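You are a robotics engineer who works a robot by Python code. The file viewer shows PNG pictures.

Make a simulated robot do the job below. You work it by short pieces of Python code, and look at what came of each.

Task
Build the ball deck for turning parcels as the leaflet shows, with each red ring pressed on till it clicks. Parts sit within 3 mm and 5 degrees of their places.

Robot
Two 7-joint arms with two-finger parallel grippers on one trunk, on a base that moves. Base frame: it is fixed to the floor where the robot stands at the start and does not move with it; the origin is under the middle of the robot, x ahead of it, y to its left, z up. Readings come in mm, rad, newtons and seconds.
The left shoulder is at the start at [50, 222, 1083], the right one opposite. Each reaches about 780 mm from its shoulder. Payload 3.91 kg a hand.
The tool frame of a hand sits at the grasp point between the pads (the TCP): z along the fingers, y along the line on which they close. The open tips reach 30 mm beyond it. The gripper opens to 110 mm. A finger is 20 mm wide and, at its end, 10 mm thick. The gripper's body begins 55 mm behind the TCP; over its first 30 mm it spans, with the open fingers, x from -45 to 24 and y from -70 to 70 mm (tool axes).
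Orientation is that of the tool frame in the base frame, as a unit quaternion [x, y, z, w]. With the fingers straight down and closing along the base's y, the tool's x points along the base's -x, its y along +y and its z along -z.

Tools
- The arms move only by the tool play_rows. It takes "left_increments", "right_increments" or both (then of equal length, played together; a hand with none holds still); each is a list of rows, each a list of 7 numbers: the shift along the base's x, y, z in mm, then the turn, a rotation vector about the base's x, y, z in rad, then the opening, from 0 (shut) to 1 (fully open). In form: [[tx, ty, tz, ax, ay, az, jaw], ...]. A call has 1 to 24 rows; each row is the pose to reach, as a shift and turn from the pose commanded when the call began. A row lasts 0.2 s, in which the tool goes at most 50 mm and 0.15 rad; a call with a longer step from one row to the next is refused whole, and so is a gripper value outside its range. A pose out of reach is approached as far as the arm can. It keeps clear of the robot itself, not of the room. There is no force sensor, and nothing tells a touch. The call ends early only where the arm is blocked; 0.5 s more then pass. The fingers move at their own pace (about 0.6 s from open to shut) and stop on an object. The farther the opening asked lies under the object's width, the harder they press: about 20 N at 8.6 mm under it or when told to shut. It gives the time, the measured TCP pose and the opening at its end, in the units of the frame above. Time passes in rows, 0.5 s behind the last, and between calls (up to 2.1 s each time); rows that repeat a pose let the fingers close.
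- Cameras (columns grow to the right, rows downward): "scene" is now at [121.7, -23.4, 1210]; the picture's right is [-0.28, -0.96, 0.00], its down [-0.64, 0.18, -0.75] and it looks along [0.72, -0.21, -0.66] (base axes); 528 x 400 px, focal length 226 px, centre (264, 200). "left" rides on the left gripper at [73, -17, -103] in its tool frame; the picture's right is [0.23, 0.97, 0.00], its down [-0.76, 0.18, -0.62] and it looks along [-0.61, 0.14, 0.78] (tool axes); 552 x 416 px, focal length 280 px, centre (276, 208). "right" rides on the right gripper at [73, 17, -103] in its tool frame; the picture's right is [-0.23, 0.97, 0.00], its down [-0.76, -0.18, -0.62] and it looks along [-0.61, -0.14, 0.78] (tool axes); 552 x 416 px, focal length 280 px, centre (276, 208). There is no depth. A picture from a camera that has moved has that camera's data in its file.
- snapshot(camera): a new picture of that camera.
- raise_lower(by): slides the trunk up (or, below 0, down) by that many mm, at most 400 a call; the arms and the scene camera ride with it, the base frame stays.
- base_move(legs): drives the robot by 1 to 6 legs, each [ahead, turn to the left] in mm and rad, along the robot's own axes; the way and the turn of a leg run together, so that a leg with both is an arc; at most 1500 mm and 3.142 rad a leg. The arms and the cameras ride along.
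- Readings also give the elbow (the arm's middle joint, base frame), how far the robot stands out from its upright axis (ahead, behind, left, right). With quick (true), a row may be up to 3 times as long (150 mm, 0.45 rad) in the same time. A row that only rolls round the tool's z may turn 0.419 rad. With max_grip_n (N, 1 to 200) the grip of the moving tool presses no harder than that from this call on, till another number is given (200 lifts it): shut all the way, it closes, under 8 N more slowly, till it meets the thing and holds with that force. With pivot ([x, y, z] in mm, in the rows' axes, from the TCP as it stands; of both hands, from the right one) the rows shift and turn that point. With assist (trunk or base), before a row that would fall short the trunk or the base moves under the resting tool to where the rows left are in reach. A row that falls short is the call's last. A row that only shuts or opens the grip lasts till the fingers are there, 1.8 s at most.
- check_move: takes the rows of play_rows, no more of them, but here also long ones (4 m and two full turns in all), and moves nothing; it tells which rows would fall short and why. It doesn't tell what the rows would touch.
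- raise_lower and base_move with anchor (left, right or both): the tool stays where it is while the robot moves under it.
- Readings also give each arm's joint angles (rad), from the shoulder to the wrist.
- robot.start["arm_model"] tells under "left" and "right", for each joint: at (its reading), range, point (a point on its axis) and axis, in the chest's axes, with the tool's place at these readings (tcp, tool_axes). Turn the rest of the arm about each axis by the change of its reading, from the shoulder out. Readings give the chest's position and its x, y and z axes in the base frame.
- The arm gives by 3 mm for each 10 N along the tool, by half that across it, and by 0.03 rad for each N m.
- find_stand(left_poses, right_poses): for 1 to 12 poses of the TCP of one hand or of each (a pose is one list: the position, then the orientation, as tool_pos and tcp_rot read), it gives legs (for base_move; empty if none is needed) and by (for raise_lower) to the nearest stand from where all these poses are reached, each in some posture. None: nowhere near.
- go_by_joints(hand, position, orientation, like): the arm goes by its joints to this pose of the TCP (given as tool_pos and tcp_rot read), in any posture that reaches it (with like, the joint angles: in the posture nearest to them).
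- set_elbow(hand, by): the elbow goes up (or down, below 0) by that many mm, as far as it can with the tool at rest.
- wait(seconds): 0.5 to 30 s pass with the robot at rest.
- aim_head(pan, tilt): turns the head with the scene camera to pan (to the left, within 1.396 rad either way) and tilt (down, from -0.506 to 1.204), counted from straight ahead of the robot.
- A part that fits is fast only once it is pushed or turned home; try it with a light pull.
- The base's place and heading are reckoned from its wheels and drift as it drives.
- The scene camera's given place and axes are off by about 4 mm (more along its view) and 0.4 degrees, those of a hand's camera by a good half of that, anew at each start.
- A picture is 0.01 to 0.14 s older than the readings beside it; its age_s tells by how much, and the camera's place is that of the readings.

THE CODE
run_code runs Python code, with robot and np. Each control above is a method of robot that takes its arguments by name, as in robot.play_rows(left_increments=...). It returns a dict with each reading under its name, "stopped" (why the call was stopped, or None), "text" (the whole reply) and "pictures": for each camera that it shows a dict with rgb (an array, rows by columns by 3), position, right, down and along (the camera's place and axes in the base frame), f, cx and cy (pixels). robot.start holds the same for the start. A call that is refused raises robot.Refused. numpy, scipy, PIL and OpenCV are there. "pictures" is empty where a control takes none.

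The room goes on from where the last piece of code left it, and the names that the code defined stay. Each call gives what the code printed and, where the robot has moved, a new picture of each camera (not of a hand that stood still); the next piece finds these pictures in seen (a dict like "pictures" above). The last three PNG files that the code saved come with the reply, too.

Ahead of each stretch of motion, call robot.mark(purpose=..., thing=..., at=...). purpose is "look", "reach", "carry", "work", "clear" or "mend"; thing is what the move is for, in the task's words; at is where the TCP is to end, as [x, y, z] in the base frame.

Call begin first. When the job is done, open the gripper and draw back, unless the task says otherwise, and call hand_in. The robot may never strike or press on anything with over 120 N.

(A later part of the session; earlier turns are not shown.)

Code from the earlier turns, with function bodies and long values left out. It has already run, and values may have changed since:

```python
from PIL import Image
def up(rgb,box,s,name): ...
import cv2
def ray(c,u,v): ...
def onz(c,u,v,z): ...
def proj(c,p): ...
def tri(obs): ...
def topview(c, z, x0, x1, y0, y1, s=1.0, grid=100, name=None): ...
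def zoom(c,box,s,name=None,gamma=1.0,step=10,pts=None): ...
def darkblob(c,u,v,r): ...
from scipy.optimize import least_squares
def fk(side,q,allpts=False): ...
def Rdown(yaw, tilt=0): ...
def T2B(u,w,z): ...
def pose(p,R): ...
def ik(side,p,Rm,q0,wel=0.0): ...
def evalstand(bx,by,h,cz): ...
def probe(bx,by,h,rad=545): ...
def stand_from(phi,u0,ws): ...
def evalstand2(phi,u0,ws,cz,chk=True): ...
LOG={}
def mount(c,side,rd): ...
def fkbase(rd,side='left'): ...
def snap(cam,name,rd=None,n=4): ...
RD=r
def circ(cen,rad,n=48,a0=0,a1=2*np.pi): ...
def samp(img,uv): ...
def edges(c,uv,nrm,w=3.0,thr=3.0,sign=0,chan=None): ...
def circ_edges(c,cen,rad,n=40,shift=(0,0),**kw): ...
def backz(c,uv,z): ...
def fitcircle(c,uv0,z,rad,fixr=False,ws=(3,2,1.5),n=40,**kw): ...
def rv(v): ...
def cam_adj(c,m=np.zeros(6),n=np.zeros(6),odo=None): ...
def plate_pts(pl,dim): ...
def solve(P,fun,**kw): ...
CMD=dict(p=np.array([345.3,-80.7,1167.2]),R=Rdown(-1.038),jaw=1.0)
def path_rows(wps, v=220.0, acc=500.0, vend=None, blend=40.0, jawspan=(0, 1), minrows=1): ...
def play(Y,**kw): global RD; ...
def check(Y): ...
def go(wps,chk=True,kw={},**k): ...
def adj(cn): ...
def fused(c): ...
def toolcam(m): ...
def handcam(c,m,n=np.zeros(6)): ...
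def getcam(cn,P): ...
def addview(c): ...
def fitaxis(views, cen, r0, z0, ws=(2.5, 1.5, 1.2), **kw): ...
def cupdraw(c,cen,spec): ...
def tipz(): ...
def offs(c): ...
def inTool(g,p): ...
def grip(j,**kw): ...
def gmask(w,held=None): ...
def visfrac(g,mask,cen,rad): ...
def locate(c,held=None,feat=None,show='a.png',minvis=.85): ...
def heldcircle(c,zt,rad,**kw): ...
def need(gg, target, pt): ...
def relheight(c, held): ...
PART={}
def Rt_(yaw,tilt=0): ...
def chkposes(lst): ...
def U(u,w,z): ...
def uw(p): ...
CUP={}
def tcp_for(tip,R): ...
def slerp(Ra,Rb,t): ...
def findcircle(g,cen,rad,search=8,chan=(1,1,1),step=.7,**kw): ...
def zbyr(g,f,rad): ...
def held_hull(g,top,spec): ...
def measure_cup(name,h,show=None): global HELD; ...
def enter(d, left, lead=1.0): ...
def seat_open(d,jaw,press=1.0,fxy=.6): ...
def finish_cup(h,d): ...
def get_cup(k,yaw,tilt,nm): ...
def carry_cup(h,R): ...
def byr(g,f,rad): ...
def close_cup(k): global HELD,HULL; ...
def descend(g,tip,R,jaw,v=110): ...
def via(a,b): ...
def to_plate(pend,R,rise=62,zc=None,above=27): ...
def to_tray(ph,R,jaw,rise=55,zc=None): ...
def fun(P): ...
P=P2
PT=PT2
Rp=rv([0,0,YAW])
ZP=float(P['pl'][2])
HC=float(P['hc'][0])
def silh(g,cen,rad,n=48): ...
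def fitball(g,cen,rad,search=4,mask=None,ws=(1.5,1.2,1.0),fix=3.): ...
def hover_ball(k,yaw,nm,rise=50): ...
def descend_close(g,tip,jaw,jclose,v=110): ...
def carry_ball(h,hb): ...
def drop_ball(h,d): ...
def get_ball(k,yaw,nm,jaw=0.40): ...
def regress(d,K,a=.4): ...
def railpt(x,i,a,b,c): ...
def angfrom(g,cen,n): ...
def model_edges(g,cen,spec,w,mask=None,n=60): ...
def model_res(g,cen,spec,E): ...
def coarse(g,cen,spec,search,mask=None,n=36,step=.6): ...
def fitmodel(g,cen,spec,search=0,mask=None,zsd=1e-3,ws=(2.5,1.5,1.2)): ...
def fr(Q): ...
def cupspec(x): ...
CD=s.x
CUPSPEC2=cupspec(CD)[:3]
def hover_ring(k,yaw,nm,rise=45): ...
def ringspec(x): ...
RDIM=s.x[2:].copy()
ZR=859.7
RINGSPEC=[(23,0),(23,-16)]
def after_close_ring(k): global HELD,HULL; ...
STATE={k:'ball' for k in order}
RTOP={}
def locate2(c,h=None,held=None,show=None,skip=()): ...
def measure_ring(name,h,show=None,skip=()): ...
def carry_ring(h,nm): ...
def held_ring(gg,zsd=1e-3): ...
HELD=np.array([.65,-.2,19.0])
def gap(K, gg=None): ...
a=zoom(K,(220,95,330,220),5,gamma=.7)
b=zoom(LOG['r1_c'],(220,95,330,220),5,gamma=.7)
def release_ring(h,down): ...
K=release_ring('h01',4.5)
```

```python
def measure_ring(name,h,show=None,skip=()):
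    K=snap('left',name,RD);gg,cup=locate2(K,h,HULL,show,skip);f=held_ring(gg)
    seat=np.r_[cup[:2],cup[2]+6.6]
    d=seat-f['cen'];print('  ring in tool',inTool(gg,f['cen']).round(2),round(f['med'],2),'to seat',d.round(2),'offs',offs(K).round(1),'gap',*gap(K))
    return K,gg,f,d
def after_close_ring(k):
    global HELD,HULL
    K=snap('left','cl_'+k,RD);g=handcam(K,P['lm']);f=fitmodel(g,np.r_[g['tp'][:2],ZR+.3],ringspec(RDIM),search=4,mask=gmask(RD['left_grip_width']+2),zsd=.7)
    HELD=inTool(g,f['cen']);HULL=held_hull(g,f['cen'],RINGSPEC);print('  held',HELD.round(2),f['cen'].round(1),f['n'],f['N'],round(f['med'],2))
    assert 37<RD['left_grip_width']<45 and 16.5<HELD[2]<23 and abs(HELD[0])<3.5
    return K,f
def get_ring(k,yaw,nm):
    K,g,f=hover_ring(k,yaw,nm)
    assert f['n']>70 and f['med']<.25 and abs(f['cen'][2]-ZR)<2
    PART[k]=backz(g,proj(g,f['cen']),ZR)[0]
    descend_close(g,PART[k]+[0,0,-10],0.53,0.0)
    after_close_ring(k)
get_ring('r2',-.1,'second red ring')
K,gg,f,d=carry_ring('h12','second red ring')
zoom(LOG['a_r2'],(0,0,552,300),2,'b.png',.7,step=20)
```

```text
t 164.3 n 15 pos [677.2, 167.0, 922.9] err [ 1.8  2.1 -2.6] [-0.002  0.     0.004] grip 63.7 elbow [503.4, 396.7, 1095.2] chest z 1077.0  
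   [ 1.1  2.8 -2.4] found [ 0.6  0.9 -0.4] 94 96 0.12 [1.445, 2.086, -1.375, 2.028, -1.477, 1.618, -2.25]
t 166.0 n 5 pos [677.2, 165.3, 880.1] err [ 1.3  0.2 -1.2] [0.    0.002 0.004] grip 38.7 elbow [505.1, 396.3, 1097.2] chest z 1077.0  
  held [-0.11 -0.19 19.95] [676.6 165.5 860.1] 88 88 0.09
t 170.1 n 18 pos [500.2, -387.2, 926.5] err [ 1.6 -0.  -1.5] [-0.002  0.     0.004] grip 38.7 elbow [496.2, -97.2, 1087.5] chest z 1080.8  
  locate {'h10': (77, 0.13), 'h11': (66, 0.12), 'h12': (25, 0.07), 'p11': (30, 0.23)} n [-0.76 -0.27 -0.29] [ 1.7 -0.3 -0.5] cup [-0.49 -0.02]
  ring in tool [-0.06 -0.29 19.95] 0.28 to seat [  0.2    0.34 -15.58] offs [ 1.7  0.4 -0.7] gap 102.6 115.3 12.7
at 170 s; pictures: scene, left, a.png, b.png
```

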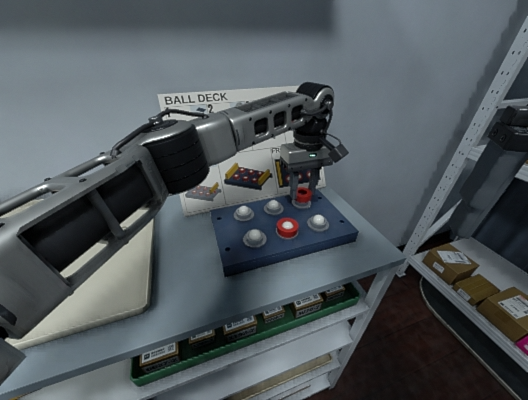

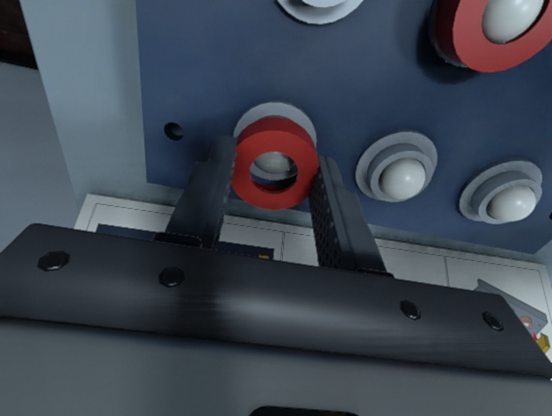

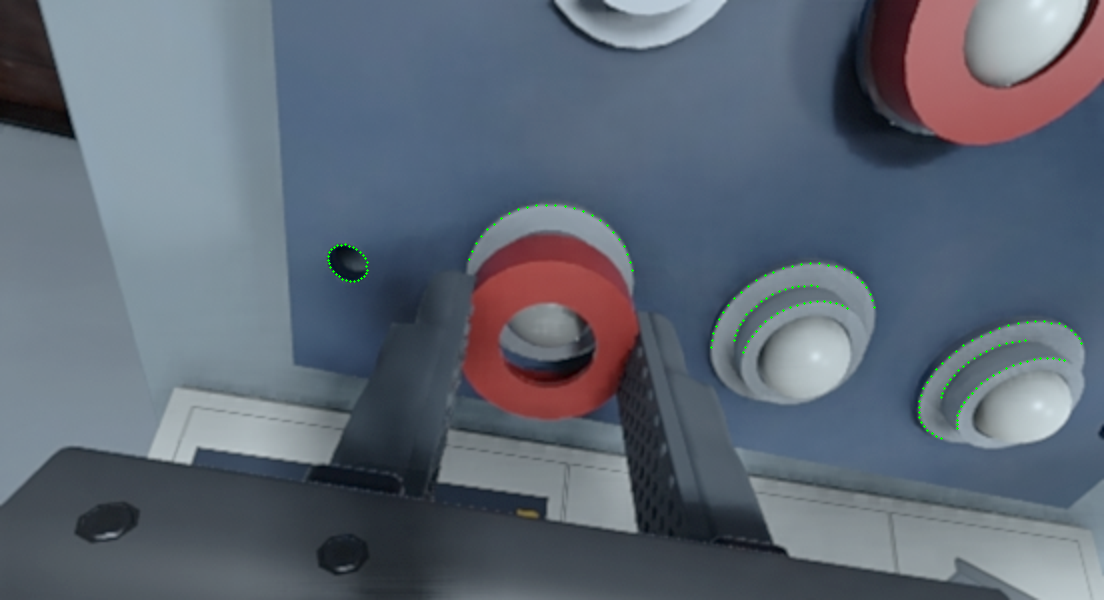

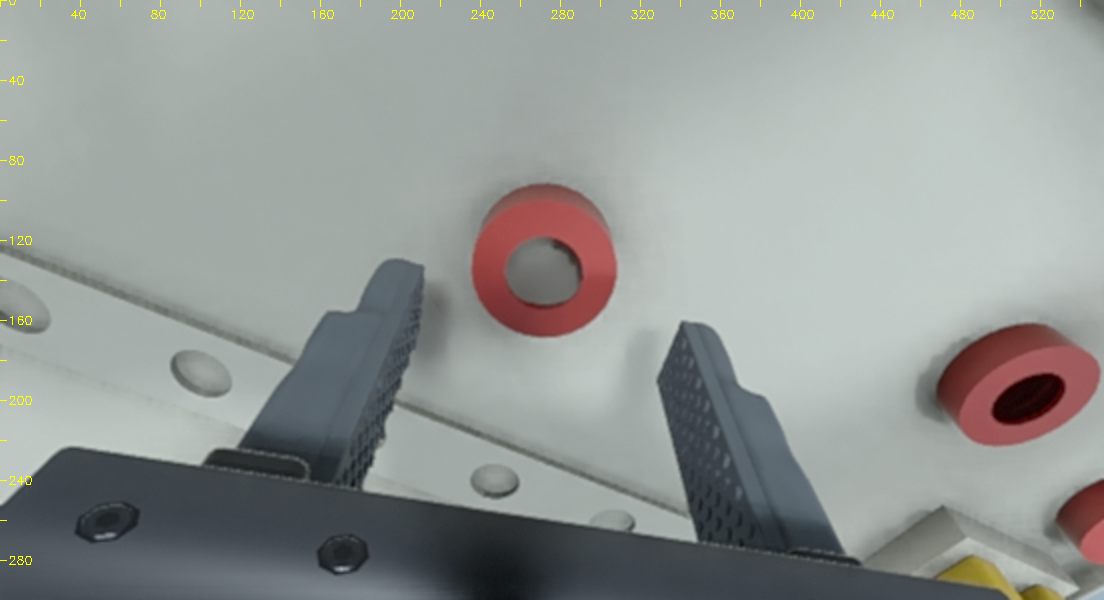

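```python
def press_ring(h,d,K,nm,force_mm=9.5):
    enter(regress(d,K,.25),4.5,lead=2.5)
    K,gg,f,d=measure_ring('re_'+h,h)
    assert -7<d[2]<-1 and np.hypot(*d[:2])<1.8 and offs(K)[2]<1.5,'not on the boss'
    robot.mark(purpose="work",thing=nm+", pressed on till it clicks",at=(gg['tp']+d).tolist())
    go([(CMD['p']+[.6*d[0],.6*d[1],d[2]-force_mm],None,None)],v=24,vend=120)
    K1,gg1,f1,d1=measure_ring('rp_'+h,h)
    up=offs(K1)[2]+1.5+4.2
    robot.mark(purpose="work",thing=nm+", tried with a light pull",at=(gg1['tp']+[0,0,4]).tolist())
    go([(CMD['p']+[0,0,up],None,None)],v=35)
    K2,gg2,f2,d2=measure_ring('ru_'+h,h)
    rise=gg2['tp'][2]-gg1['tp'][2];dg=gap(K2)[2]-gap(K1)[2]
    Image.fromarray(np.hstack([zoom(K1,(220,95,330,220),5,gamma=.7),zoom(K2,(220,95,330,220),5,gamma=.7)])).save('b.png')
    print('  rise',round(rise,2),'gap change',round(dg,2))
    assert rise>2 and abs(dg)<.35 and gap(K2)[2]<4.6,'not latched'
    return release_ring(h,rise+1.2)
K=press_ring('h12',d,K,'second red ring')
```

```text
t 171.1 n 3 pos [500.1, -385.7, 915.6] err [ 1.2  1.1 -1.4] [-0.004  0.001  0.004] grip 38.7 elbow [501.1, -95.0, 1075.5] chest z 1080.8  
  locate {'h10': (74, 0.13), 'h11': (61, 0.12), 'h12': (16, 0.11), 'p11': (30, 0.2)} n [-0.47  0.09  0.01] [ 2.9 -0.4 -0.3] cup [-0.46 -0.09]
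  ring in tool [-0.1  -0.24 19.95] 0.32 to seat [ 0.1  -1.31 -4.41] offs [ 1.2  1.2 -1.2] gap 110.35 117.5 7.15
t 172.1 n 4 pos [499.4, -386.2, 910.7] err [0.4 1.4 7.6] [-0.009 -0.002  0.003] grip 38.8 elbow [499.4, -98.4, 1076.6] chest z 1080.5  
  locate {'h10': (71, 0.13), 'h11': (60, 0.14), 'p11': (30, 0.25)} n [-0.09 -0.43  0.71] [ 3.6 -0.5  0.7] cup [0. 0.]
  ring in tool [-0.15 -0.22 19.95] 0.33 to seat [ 1.08 -0.39 -0.79] offs [0.2 1.8 8.4] gap 113.85 117.5 3.65
t 173.2 n 3 pos [499.0, -385.7, 916.1] err [ 0.   1.9 -1.1] [-0.002 -0.002  0.004] grip 38.7 elbow [500.3, -98.8, 1079.0] chest z 1078.9  
  locate {'h10': (74, 0.12), 'h11': (60, 0.14), 'h12': (11, 0.11), 'p11': (30, 0.2)} n [-0.65 -0.09 -0.44] [ 1.7 -0.4  0.1] cup [0.72 0.23]
  ring in tool [-0.17 -0.2  19.95] 0.28 to seat [ 1.71 -0.18 -3.82] offs [ 0.8  1.4 -1.5] gap 113.85 117.5 3.65
  rise 3.04 gap change 0.0
t 173.8 n 2 pos [498.6, -384.9, 911.5] err [-0.4  2.7 -1.4] [-0.002 -0.002  0.004] grip 58.7 elbow [495.7, -96.8, 1078.7] chest z 1079.0  
  locate {'h10': (71, 0.13), 'h11': (52, 0.17)} n [-0.28 -0.84  0.63] [ 0.6 -0.3  0.7] cup [0. 0.]
  ring top h12 [ 0.39 -0.39 19.95] 0.2 (np.float64(113.75), np.float64(117.4), np.float64(3.65))
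at 174 s; pictures: scene, left, b.png
```

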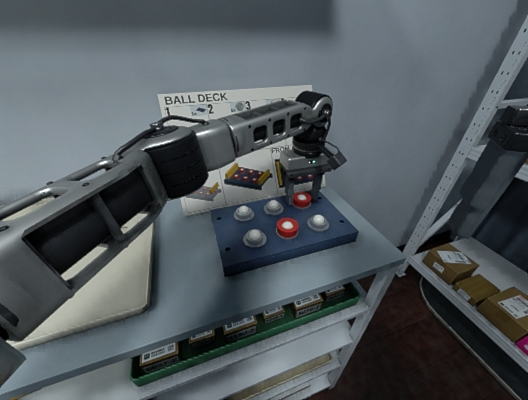

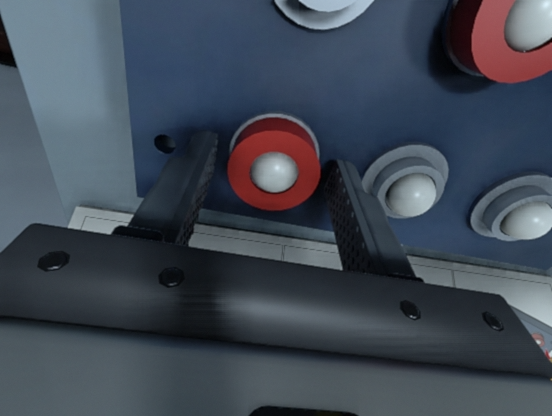

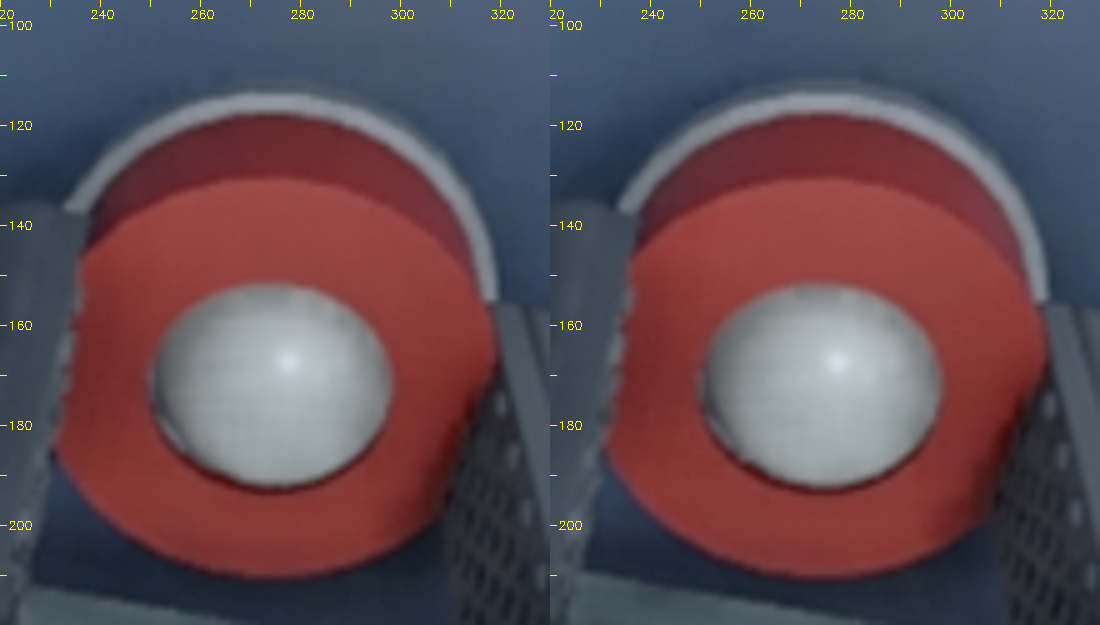

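```python
g=handcam(LOG['a_r2'],P['lm']);f=fitmodel(g,PART['r3'],ringspec(RDIM),search=10);print(f['cen']-PART['r3'],f['n'],f['med']);PART['r3']=np.r_[f['cen'][:2],ZR]
get_ring('r5',0.0,'third red ring')
K,gg,f,d=carry_ring('h02','third red ring')
zoom(LOG['a_r5'],(0,0,552,300),2,'b.png',.7,step=20)
```

```text
[-1.4389 -0.1578 -0.    ] 94 0.21163248295872178
t 177.4 n 16 pos [795.7, 64.5, 925.2] err [ 1.3  1.9 -0.6] [-0.     0.006 -0.004] grip 63.9 elbow [604.2, 274.8, 1079.3] chest z 1079.0  
   [ 1.8  2.  -1.7] found [ 1.3 -1.6 -0.2] 95 100 0.13 [1.349, 1.543, -1.227, 1.414, -1.59, 1.695, -2.239]
t 179.5 n 5 pos [795.7, 62.6, 880.7] err [-0.1  2.1 -0.4] [-0.     0.002 -0.   ] grip 40.0 elbow [603.5, 278.6, 1075.8] chest z 1079.0  
  held [-0.66 -0.3  20.12] [797.4  62.3 860.1] 88 88 0.14
t 183.5 n 18 pos [420.7, -355.9, 927.5] err [ 1.9 -0.  -0.7] [-0.002 -0.002  0.004] grip 40.0 elbow [517.7, -83.5, 1080.4] chest z 1083.6  
  locate {'h00': (77, 0.14), 'h01': (35, 0.87), 'h02': (35, 0.07), 'p01': (30, 0.19), 'h10': (44, 0.23)} n [ 0.23 -0.57 -0.06] [ 0.7 -0.2  1. ] cup [-0.08 -0.07]
  ring in tool [-0.63 -0.27 20.12] 0.28 to seat [ -0.89   0.35 -15.93] offs [ 2.2  0.6 -0.6] gap 101.0 113.9 12.9
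at 184 s; pictures: scene, left, a.png, b.png
```

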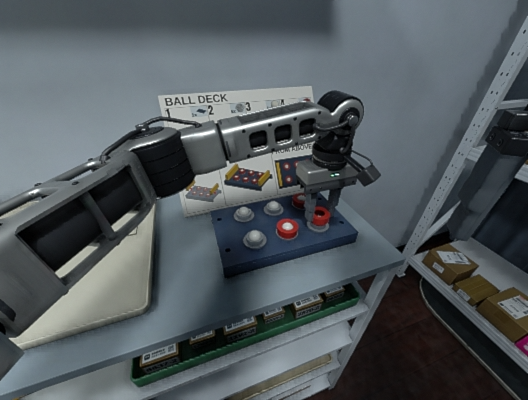

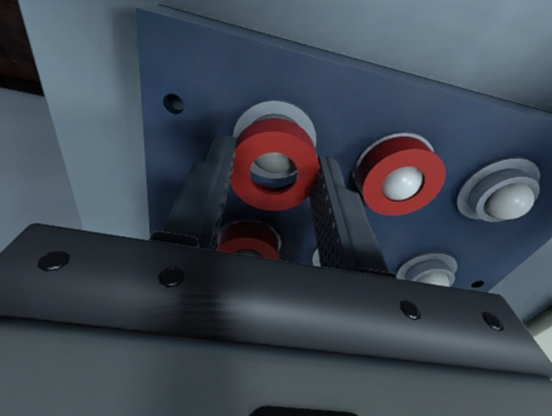

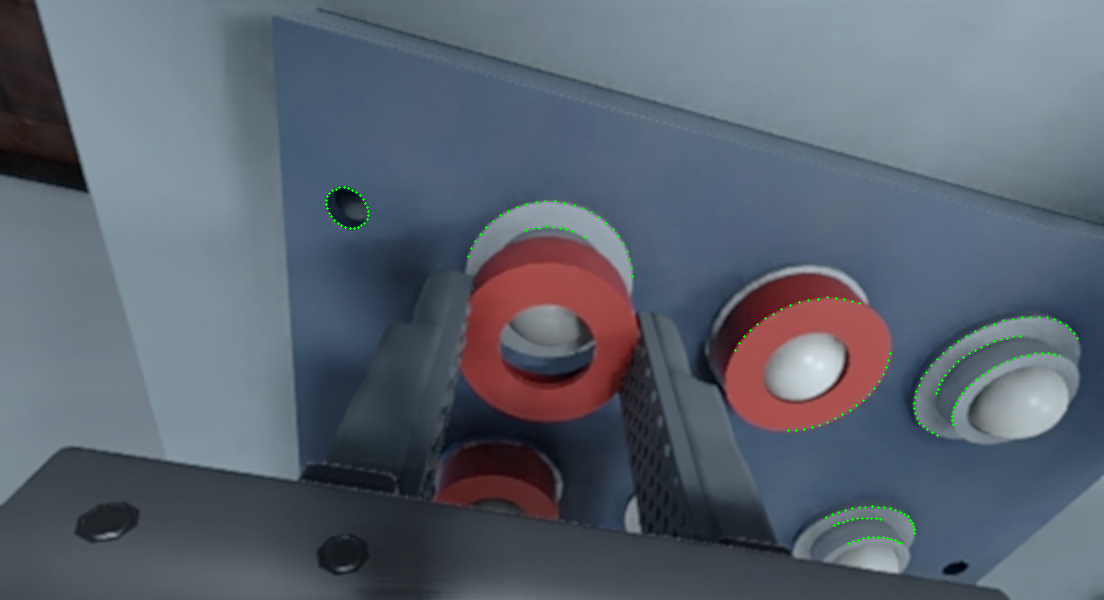

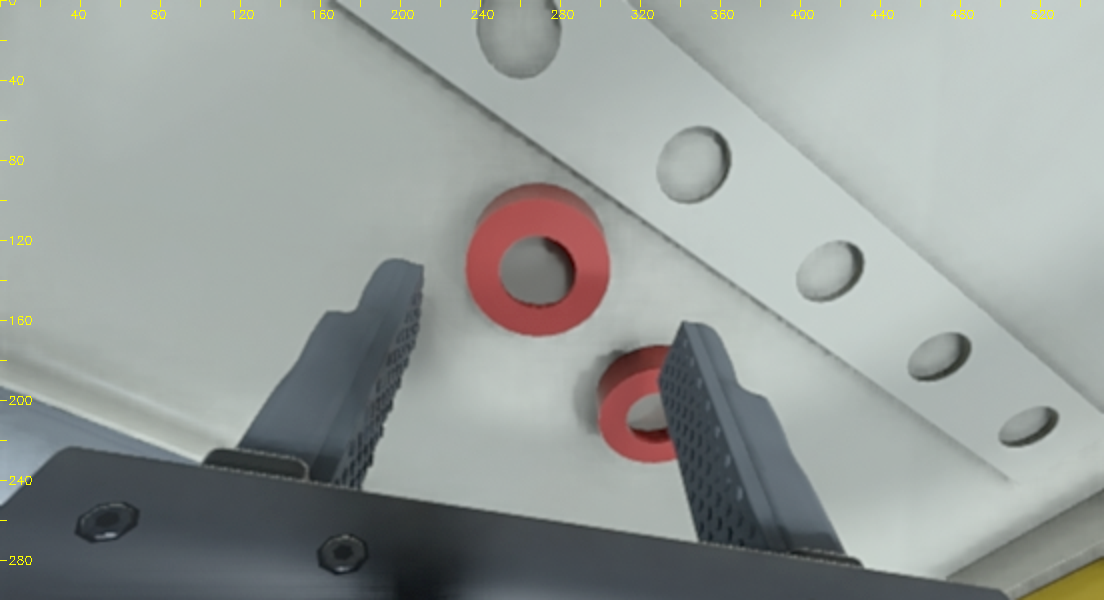

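```python
FLSPEC=[(CD[0],-CD[1],0,62,dict(sign=-1))]
def locate2(c,h=None,held=None,show=None,skip=()):
    g=handcam(c,P['lm']);mask=gmask(c['rd']['left_grip_width']+2,held);M={}
    for k in PT:
        if k in skip: continue
        if k[0]=='p': cen,spec,vr,mv=PT[k],[(5.35,0,0,180,dict())],(5.35,0),.7
        elif STATE[k]=='ball': cen,spec,vr,mv=CUP[k],CUPSPEC2,(24,-10),.3 if k!=h else .05
        else: cen,spec,vr,mv=np.r_[RTOP[k][:2],ZP+HC],FLSPEC+[(RDIM[0]+.15,6.6,0,65,dict()),(RDIM[0]+.15,6.6,110,180,dict(chan=(-.8,.4,.4)))],(22,0),.5
        if visfrac(g,mask,cen+[0,0,vr[1]],vr[0])>=mv: M[k]=(cen,spec)
    x=np.zeros(8)
    def cen_of(k,x): return M[k][0]+(np.r_[x[6:],0] if k==h else 0)
    for w in(3.,1.8,1.2):
        gg=handcam(c,P['lm'],x[:6]);E={k:model_edges(gg,cen_of(k,x),M[k][1],w,mask,n=60 if k[0]=='h' else 30) for k in M}
        def fn(x):
            gg=handcam(c,P['lm'],x[:6])
            return np.concatenate([model_res(gg,cen_of(k,x),M[k][1],E[k])/(.6 if k==h else 1.8 if STATE.get(k)=='ring' else .9) for k in M]+[x/[1.,1.,.6,.0012,.0012,.003,.5,.5]])
        s=least_squares(fn,x,loss='soft_l1',f_scale=1,x_scale=[1,1,1,.002,.002,.002,1,1]);x=s.x
    gg=handcam(c,P['lm'],x[:6])
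    print('  locate',{k:(sum(map(len,E[k])),round(float(np.median(np.abs(model_res(gg,cen_of(k,x),M[k][1],E[k])))),2)) for k in M if sum(map(len,E[k]))},'n',x[:3].round(2),(x[3:6]*1e3).round(1),'cup',x[6:].round(2))
    if show: zoom(c,(0,0,552,300),2,show,0.7,step=0,pts=np.vstack([e for k in E for e in E[k]]))
    return gg,(CUP[h]+np.r_[x[6:],0] if h else None)
K,gg,f,d=measure_ring('hr_h02','h02')
K=press_ring('h02',d,K,'third red ring')
```

```text
locate {'h00': (77, 0.13), 'h01': (53, 0.28), 'h02': (35, 0.09), 'p01': (30, 0.2), 'h10': (44, 0.21)} n [ 0.19 -0.51  0.04] [ 0.3 -0.2  0.9] cup [-0.08 -0.03]
  ring in tool [-0.63 -0.27 20.12] 0.26 to seat [ -0.86   0.33 -16.03] offs [ 2.2  0.6 -0.6] gap 101.0 113.9 12.9
t 184.5 n 3 pos [419.3, -354.8, 915.1] err [ 1.1  0.7 -1.7] [-0.005 -0.003  0.004] grip 40.0 elbow [517.7, -85.9, 1070.8] chest z 1083.6  
  locate {'h00': (75, 0.11), 'h01': (49, 0.26), 'h02': (19, 0.07), 'p01': (30, 0.3)} n [-0.31 -1.   -0.54] [ 0.2  0.  -1. ] cup [-0.17  0.02]
  ring in tool [-0.7  -0.32 20.12] 0.36 to seat [ 0.91 -0.06 -3.87] offs [ 1.4  1.2 -0.8] gap 112.9 118.5 5.6
t 185.5 n 3 pos [419.6, -354.4, 910.4] err [0.8 1.2 7. ] [-0.006 -0.001  0.001] grip 38.5 elbow [518.9, -84.2, 1068.7] chest z 1083.4  
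  locate {'h00': (71, 0.11), 'h01': (49, 0.26), 'p01': (30, 0.36)} n [-0.02 -0.86 -0.31] [ 0.4 -0.1 -0.6] cup [0. 0.]
  ring in tool [-1.17 -0.01 20.12] 0.14 to seat [ 0.03 -0.43  1.24] offs [1.1 1.4 7.2] gap 115.75 119.4 3.65
t 186.4 n 2 pos [418.9, -354.8, 915.8] err [ 0.1  0.8 -0.5] [-0.001 -0.006  0.003] grip 38.4 elbow [516.6, -84.8, 1070.6] chest z 1082.6  
  locate {'h00': (75, 0.12), 'h01': (50, 0.25), 'h02': (7, 0.32), 'p01': (30, 0.23)} n [ 0.12 -0.34 -0.52] [ 0.4 -0.1 -0.5] cup [1.3  0.63]
  ring in tool [-1.16  0.01 20.13] 0.14 to seat [ 1.64  0.04 -3.65] offs [ 0.5  0.9 -0.6] gap 115.8 119.4 3.6
  rise 4.89 gap change -0.05
t 187.5 n 3 pos [419.4, -354.9, 909.9] err [ 0.6  0.7 -0.3] [-0.001 -0.004  0.003] grip 58.8 elbow [515.4, -84.5, 1069.9] chest z 1082.7  
  locate {'h00': (71, 0.13), 'h01': (39, 0.26), 'p01': (30, 0.33)} n [ 0.   -0.38  0.11] [ 0.4 -0.1  0.6] cup [0. 0.]
  ring top h02 [-0.39  0.68 19.95] 0.29 (np.float64(116.75), np.float64(120.4), np.float64(3.65))
at 188 s; pictures: scene, left, b.png
```

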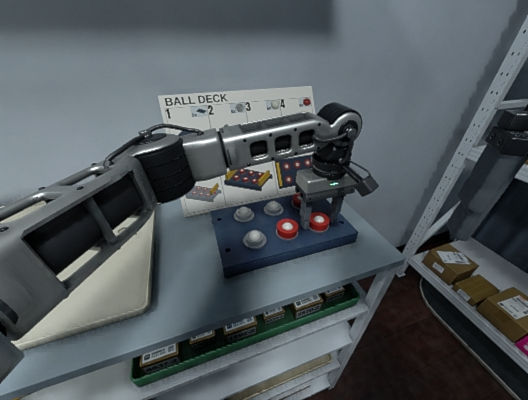

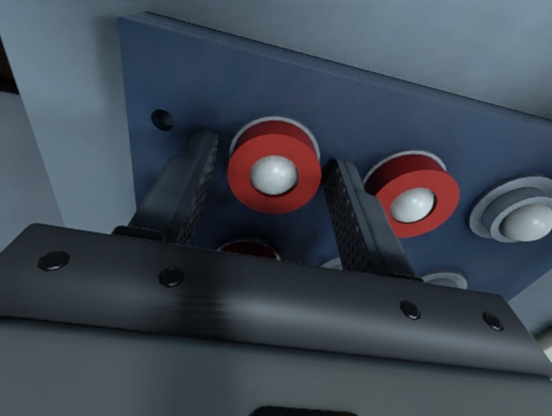

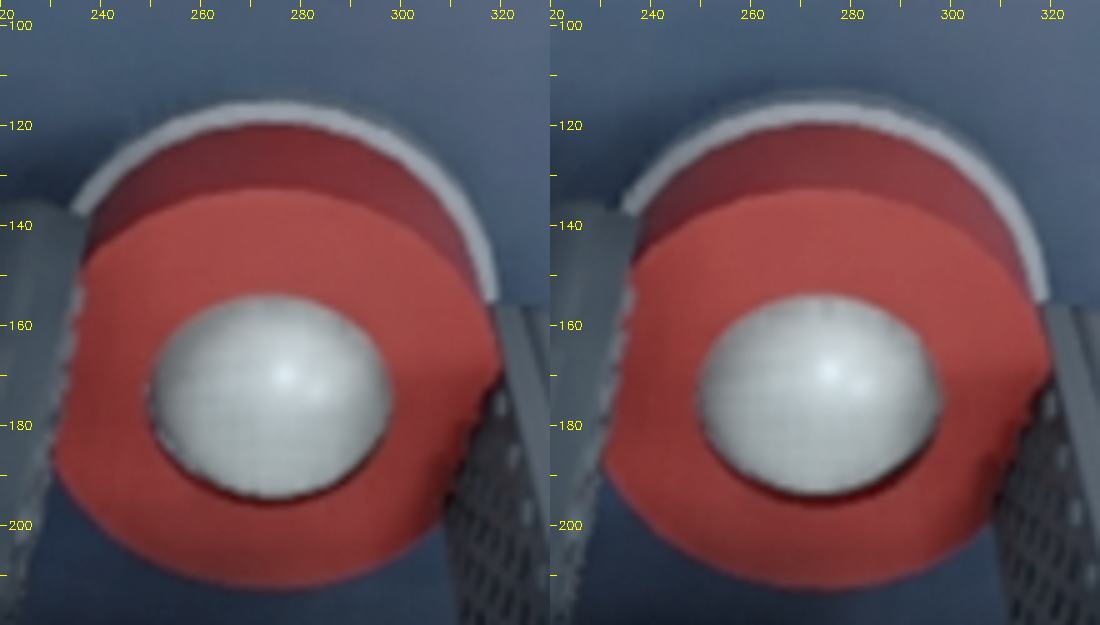

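```python
get_ring('r6',-0.1,'fourth red ring')
K,gg,f,d=carry_ring('h11','fourth red ring')
assert np.hypot(*d[:2])<3.5
K=press_ring('h11',d,K,'fourth red ring')
```

```text
t 191.5 n 18 pos [842.1, 119.0, 924.8] err [ 0.2  1.2 -1. ] [ 0.     0.002 -0.004] grip 64.1 elbow [604.5, 277.7, 1082.9] chest z 1082.6  
   [ 0.8  1.8 -0.9] found [-0.5 -0.7  0.4] 96 99 0.12 [1.328, 1.548, -1.203, 1.171, -1.623, 1.684, -2.587]
t 193.6 n 5 pos [845.3, 116.9, 879.9] err [ 3.3  0.2 -1. ] [ 0.002 -0.    -0.004] grip 38.6 elbow [608.5, 279.1, 1080.0] chest z 1082.6  
  held [ 1.52 -0.27 19.98] [843.3 117.2 859.9] 85 86 0.11
t 197.5 n 17 pos [526.2, -317.1, 927.4] err [ 0.1 -0.6 -0.6] [ 0.002 -0.     0.004] grip 38.6 elbow [567.0, -35.1, 1071.4] chest z 1085.7  
  locate {'h00': (35, 0.51), 'h10': (64, 0.33), 'h11': (24, 0.09), 'h12': (66, 0.47), 'p10': (28, 0.3), 'p11': (30, 0.23)} n [ 0.18 -0.04 -0.38] [-0.1 -0.8 -0.3] cup [0.07 0.03]
  ring in tool [ 1.47 -0.25 19.98] 0.21 to seat [  1.26  -0.09 -15.82] offs [ 0.2  0.5 -0.4] gap 101.75 114.35 12.6
t 198.4 n 3 pos [529.0, -315.5, 917.8] err [1.9 1.1 0.9] [-0.    -0.002  0.006] grip 38.6 elbow [568.1, -33.0, 1067.1] chest z 1085.7  
  locate {'h00': (31, 0.56), 'h10': (62, 0.37), 'h11': (22, 0.06), 'h12': (66, 0.5), 'p10': (28, 0.44), 'p11': (22, 0.34)} n [ 0.53 -0.52 -0.71] [-0.2 -0.9 -1.1] cup [0.07 0.03]
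  ring in tool [ 1.49 -0.23 19.98] 0.25 to seat [-1.15 -0.42 -5.36] offs [1.2 1.4 0.6] gap 103.8 114.3 10.5
t 199.4 n 4 pos [527.5, -316.7, 911.4] err [1.1 0.1 9.4] [-0.005 -0.003  0.003] grip 38.7 elbow [568.4, -32.3, 1065.3] chest z 1085.3  
  locate {'h00': (34, 0.44), 'h10': (59, 0.28), 'h11': (13, 0.09), 'h12': (62, 0.69), 'p10': (27, 0.17)} n [ 0.44  0.13 -0.33] [ 0.3 -1.1  1.6] cup [ 1.16 -0.34]
  ring in tool [ 1.41 -0.31 19.98] 0.37 to seat [ 0.5   0.11 -0.31] offs [ 1.3  0.3 10. ] gap 110.65 114.3 3.65
t 200.3 n 3 pos [527.6, -315.6, 913.6] err [ 1.2  1.2 -4.2] [-0.004 -0.001 -0.003] grip 38.6 elbow [571.4, -33.6, 1065.0] chest z 1085.6  
  locate {'h00': (34, 0.48), 'h10': (61, 0.41), 'h11': (11, 0.21), 'h12': (65, 0.46), 'p10': (27, 0.27), 'p11': (24, 0.29)} n [-0.14 -0.35  0.14] [-0.2 -1.3 -0.9] cup [ 1.07 -0.  ]
  ring in tool [ 1.38 -0.26 19.98] 0.25 to seat [ 1.44 -0.07 -3.35] offs [ 0.9  1.3 -3.1] gap 110.7 114.35 3.65
  rise 3.03 gap change 0.0
t 201.1 n 2 pos [527.4, -314.4, 912.3] err [ 1.   2.4 -1.2] [-0.004 -0.001 -0.001] grip 58.6 elbow [569.3, -27.8, 1062.2] chest z 1085.8  
  locate {'h00': (35, 0.37), 'h10': (51, 0.27), 'h12': (53, 0.56), 'p10': (26, 0.24)} n [-0.35 -0.41 -0.94] [ 0.1 -0.6  0.3] cup [0. 0.]
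  ring top h11 [ 0.09  0.79 19.95] 0.35 (np.float64(111.7), np.float64(115.45), np.float64(3.75))
at 201 s; pictures: scene, left, a.png, b.png
```

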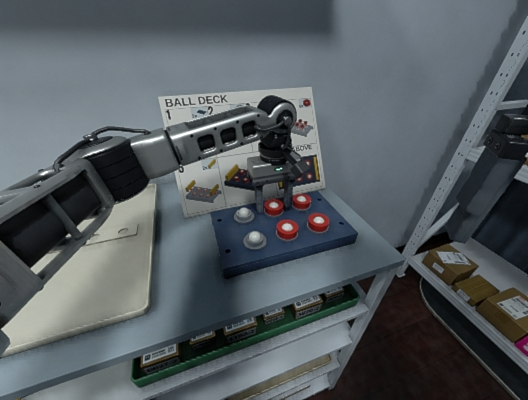

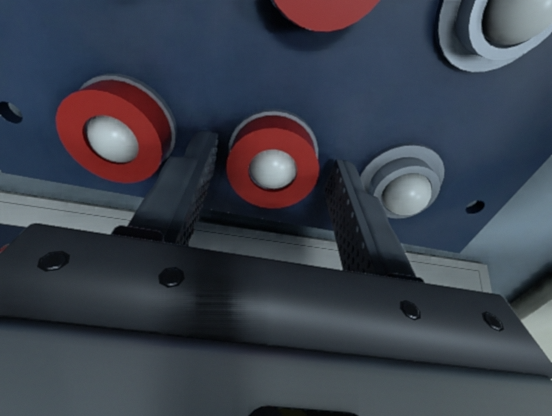

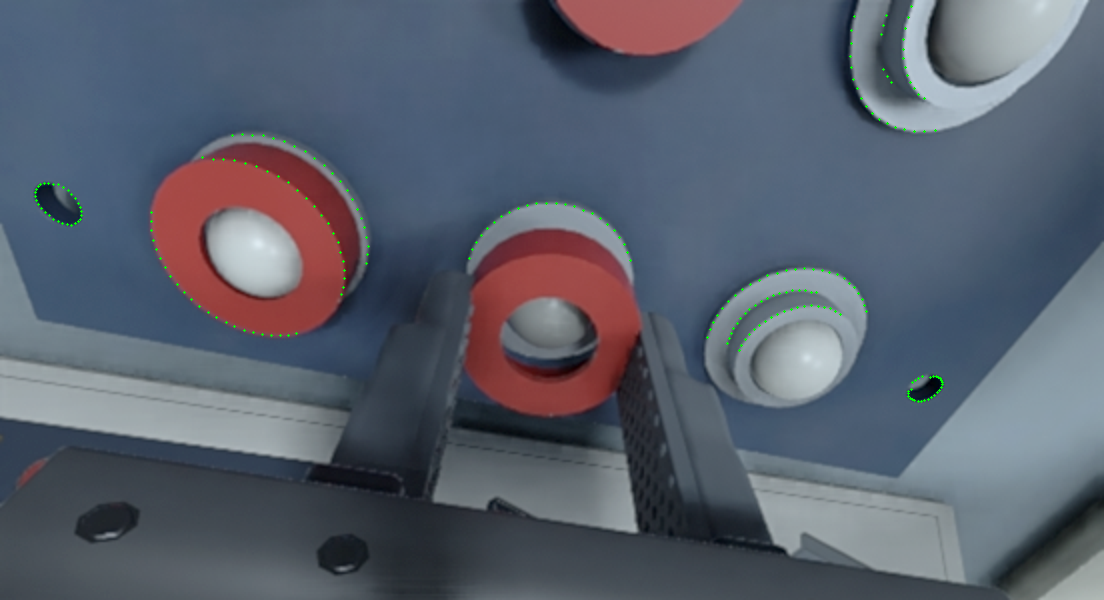

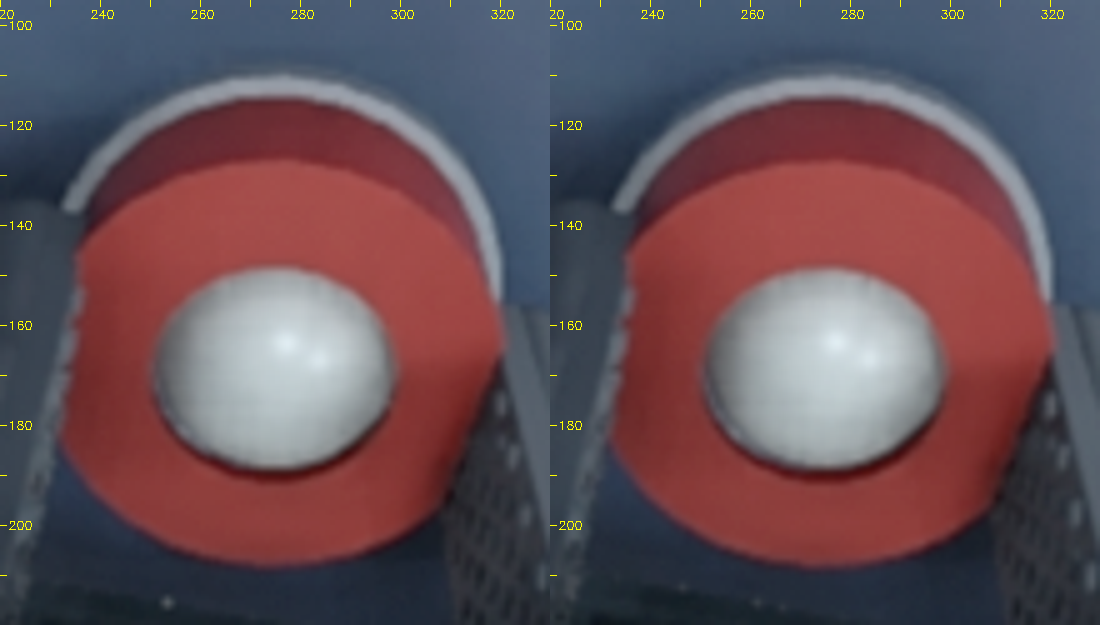

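```python
get_ring('r3',0.45,'fifth red ring')
K,gg,f,d=carry_ring('h10','fifth red ring')
assert np.hypot(*d[:2])<3.5
K=press_ring('h10',d,K,'fifth red ring')
def uwview(g,z,u0,u1,w0,w1,s=4,grid=20):
    H=int((u1-u0)*s);W=int((w1-w0)*s);UU,WW=np.meshgrid(u1-(np.arange(H)+.5)/s,w1-(np.arange(W)+.5)/s,indexing='ij')
    uv=proj(g,np.stack([UU,WW,np.full_like(UU,z)],-1)@Rp.T).astype(np.float32);im=cv2.remap(g['rgb'],uv[...,0]-.5,uv[...,1]-.5,cv2.INTER_CUBIC)
    for x in np.arange(np.ceil(u0/grid)*grid,u1,grid):
        v=int((u1-x)*s);cv2.line(im,(0,v),(10,v),(255,255,0),1);cv2.putText(im,str(int(x)),(12,v+4),0,0.4,(255,255,0))
    for y in np.arange(np.ceil(w0/grid)*grid,w1,grid):
        u=int((w1-y)*s);cv2.line(im,(u,0),(u,10),(255,255,0),1);cv2.putText(im,str(int(y)),(u-10,22),0,0.4,(255,255,0))
    return im
Image.fromarray(np.hstack([uwview(handcam(LOG[n],P['lm']),857,480,640,620,760) for n in('a_r3','cl_cC')])).save('a.png')
zoom(LOG['a_r3'],(0,0,552,300),2,'c.png',.8,step=20)
```

```text
t 205.4 n 19 pos [699.2, 342.5, 924.4] err [-1.3 -0.5 -1.1] [-0.002  0.002 -0.   ] grip 62.3 elbow [427.1, 432.9, 1110.8] chest z 1085.3  
   [-0.4  0.4 -1.6] found [ 0.7 -0.3  0.9] 95 96 0.11 [1.447, 2.37, -1.47, 1.71, -1.477, 1.574, -2.309]
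t 207.5 n 5 pos [702.5, 343.1, 881.2] err [0.3 0.1 0.1] [-0.002  0.002 -0.   ] grip 40.2 elbow [429.6, 432.1, 1095.8] chest z 1085.1  
  held [ 1.16 -0.25 19.22] [702.4 342.5 861. ] 90 90 0.21
t 211.7 n 19 pos [557.0, -246.3, 925.1] err [ 3.   0.2 -2.2] [0.001 0.004 0.004] grip 40.2 elbow [607.6, 31.9, 1065.2] chest z 1082.9  
  locate {'h10': (33, 0.09), 'h11': (65, 0.42)} n [-0.02 -0.41 -0.97] [ 0.3 -0.   0.2] cup [-0.06 -0.28]
  ring in tool [ 1.2  -0.26 19.22] 0.27 to seat [ -1.29   0.12 -14.49] offs [ 3.   0.4 -1.2] gap 99.25 111.7 12.45
t 212.6 n 3 pos [555.1, -246.3, 915.7] err [ 1.9  0.1 -1.6] [0.001 0.004 0.004] grip 40.2 elbow [608.9, 36.7, 1062.3] chest z 1082.9  
  locate {'h10': (17, 0.09), 'h11': (66, 0.36)} n [-0.13  0.08 -0.92] [ 0.3  0.  -0. ] cup [-0.09 -0.36]
  ring in tool [ 1.14 -0.22 19.22] 0.3 to seat [ 0.31 -0.99 -4.05] offs [ 2.2  0.8 -1.6] gap 109.05 115.55 6.5
t 213.9 n 4 pos [554.3, -247.9, 909.9] err [ 1.  -0.9  6.2] [-0.006 -0.001  0.001] grip 39.5 elbow [608.3, 34.4, 1057.5] chest z 1081.0  
  locate {'h10': (3, 0.12), 'h11': (66, 0.34)} n [ 0.55 -0.05 -0.71] [ 0.3 -0.  -0.1] cup [-0.21 -0.03]
  ring in tool [ 0.35 -0.14 19.22] 0.19 to seat [-0.5   1.34  2.48] offs [ 1.2 -0.2  5.2] gap 112.95 117.05 4.1
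t 214.8 n 2 pos [555.8, -247.1, 913.2] err [ 2.5 -0.1 -1.4] [-0.006  0.001  0.001] grip 38.5 elbow [608.5, 36.8, 1059.1] chest z 1082.1  
  locate {'h10': (5, 0.16), 'h11': (66, 0.33)} n [ 0.09  0.45 -0.35] [0.3 0.1 1.4] cup [ 0.46 -1.1 ]
  ring in tool [ 0.37 -0.04 19.22] 0.18 to seat [-0.06 -0.01 -2.73] offs [ 1.9 -0.5 -0.8] gap 113.05 117.1 4.05
  rise 5.21 gap change -0.05
t 215.7 n 3 pos [556.5, -246.3, 907.9] err [ 3.2  0.7 -0.3] [-0.004  0.001  0.003] grip 58.5 elbow [608.3, 35.7, 1056.8] chest z 1082.2  
  locate {'h11': (53, 0.32)} n [ 0.23  0.08 -0.91] [0.3 0.  0.1] cup [0. 0.]
  ring top h10 [ 0.83 -0.18 19.95] 0.31 (np.float64(113.25), np.float64(117.3), np.float64(4.05))
at 216 s; pictures: scene, left, b.png, a.png, c.png
```

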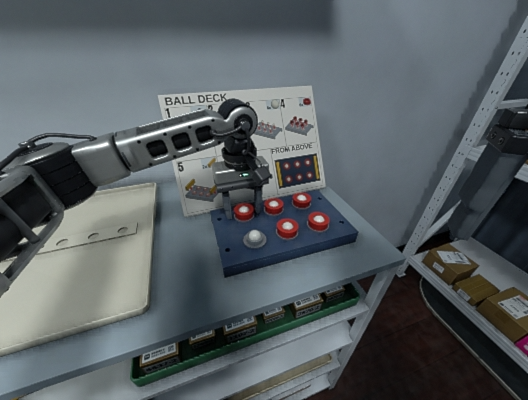

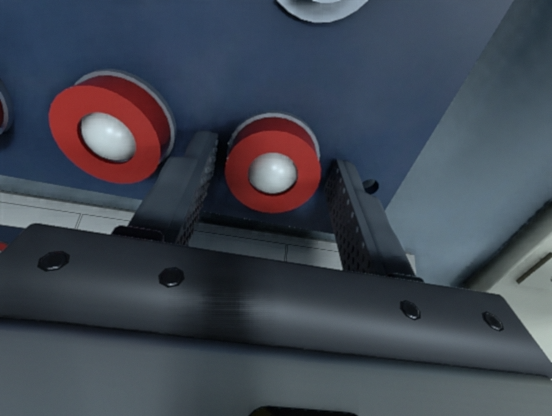

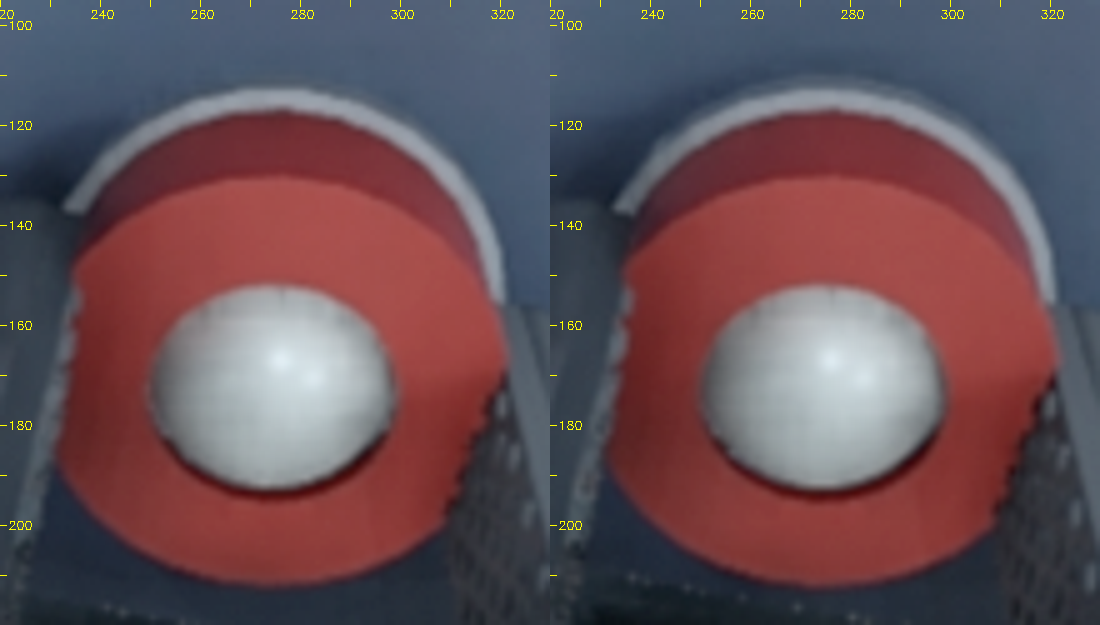

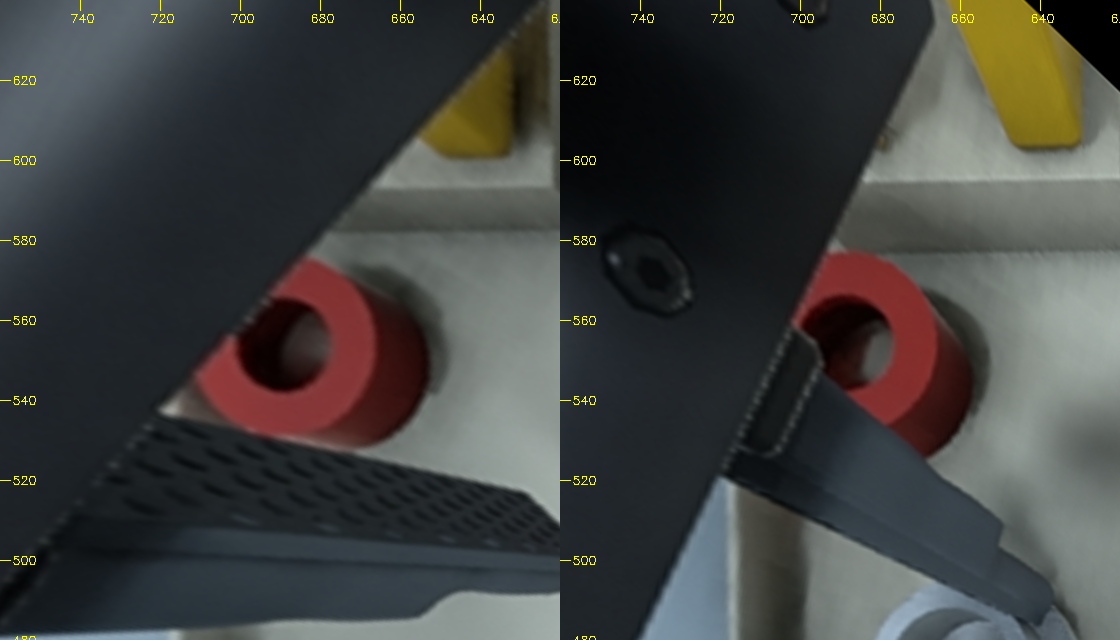

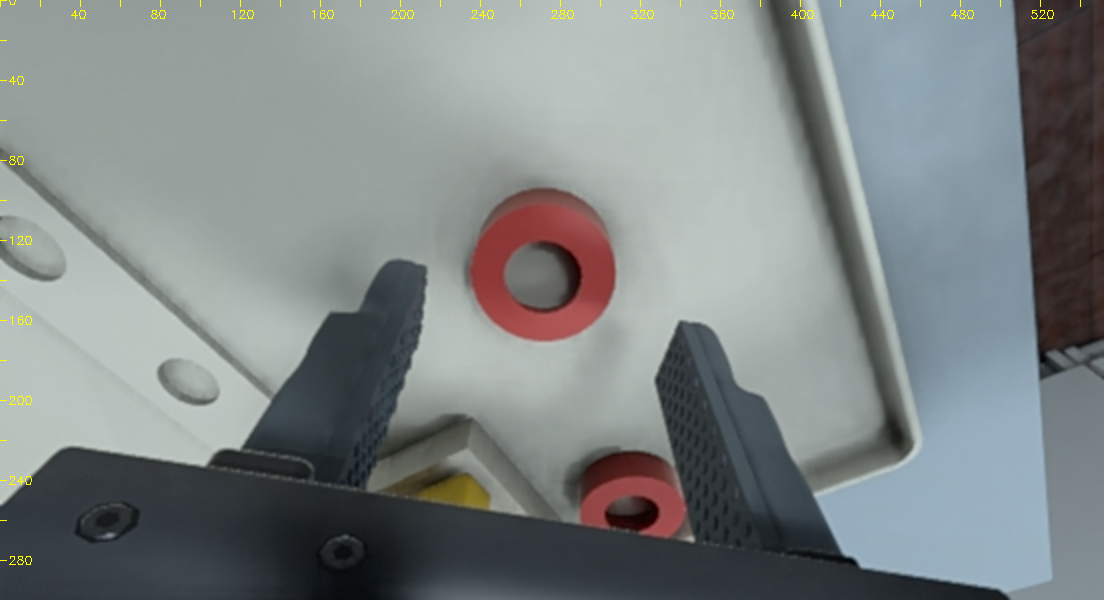

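```python
K0=LOG['rl_h10'];gg,_=locate2(K0,None,None,skip=('h10',))
f=fitmodel(gg,RTOP['h10'],ringspec(RDIM),search=1,mask=gmask(58),zsd=1e-3);top=f['cen'].copy()
dxy=(top-gg['tp'])*[1,1,0];print(dxy,gg['tp'][2],top[2])
robot.mark(purpose="work",thing="fifth red ring, pressed home with the fingertips",at=(top+[0,0,30]).tolist())
zup=top[2]+30+4.5-gg['tp'][2]
Y=path_rows([(CMD['p']+dxy*.7+[0,0,zup+.8],None,None)],v=50);Y=np.vstack([Y,Y[-1]]);Y[-1,6]=.235
r=play(Y);K=snap('left','fp0',r);gg,_=locate2(K,None,None,skip=('h10',));print('ring top in tool',inTool(gg,top),gap(K))
zoom(K,(200,80,350,220),7,'b.png',.7)
```

```text
locate {'h11': (53, 0.32)} n [ 0.23  0.08 -0.91] [0.3 0.  0.1] cup [0. 0.]
[-1.6998 -0.67   -0.    ] 907.0550419859409 891.1338043886794
t 217.2 n 4 pos [553.8, -248.5, 926.1] err [ 1.6 -1.  -1.5] [-0.006 -0.001  0.003] grip 25.7 elbow [609.8, 34.2, 1066.8] chest z 1082.2  
  locate {'h11': (65, 0.34), 'p10': (23, 0.08)} n [ 0.33  0.38 -0.59] [ 0.3 -0.  -0.6] cup [0. 0.]
ring top in tool [ 0.0805  0.7796 34.7007] (np.float64(103.55), np.float64(107.15), np.float64(3.6))
at 217 s; pictures: scene, left, b.png
```

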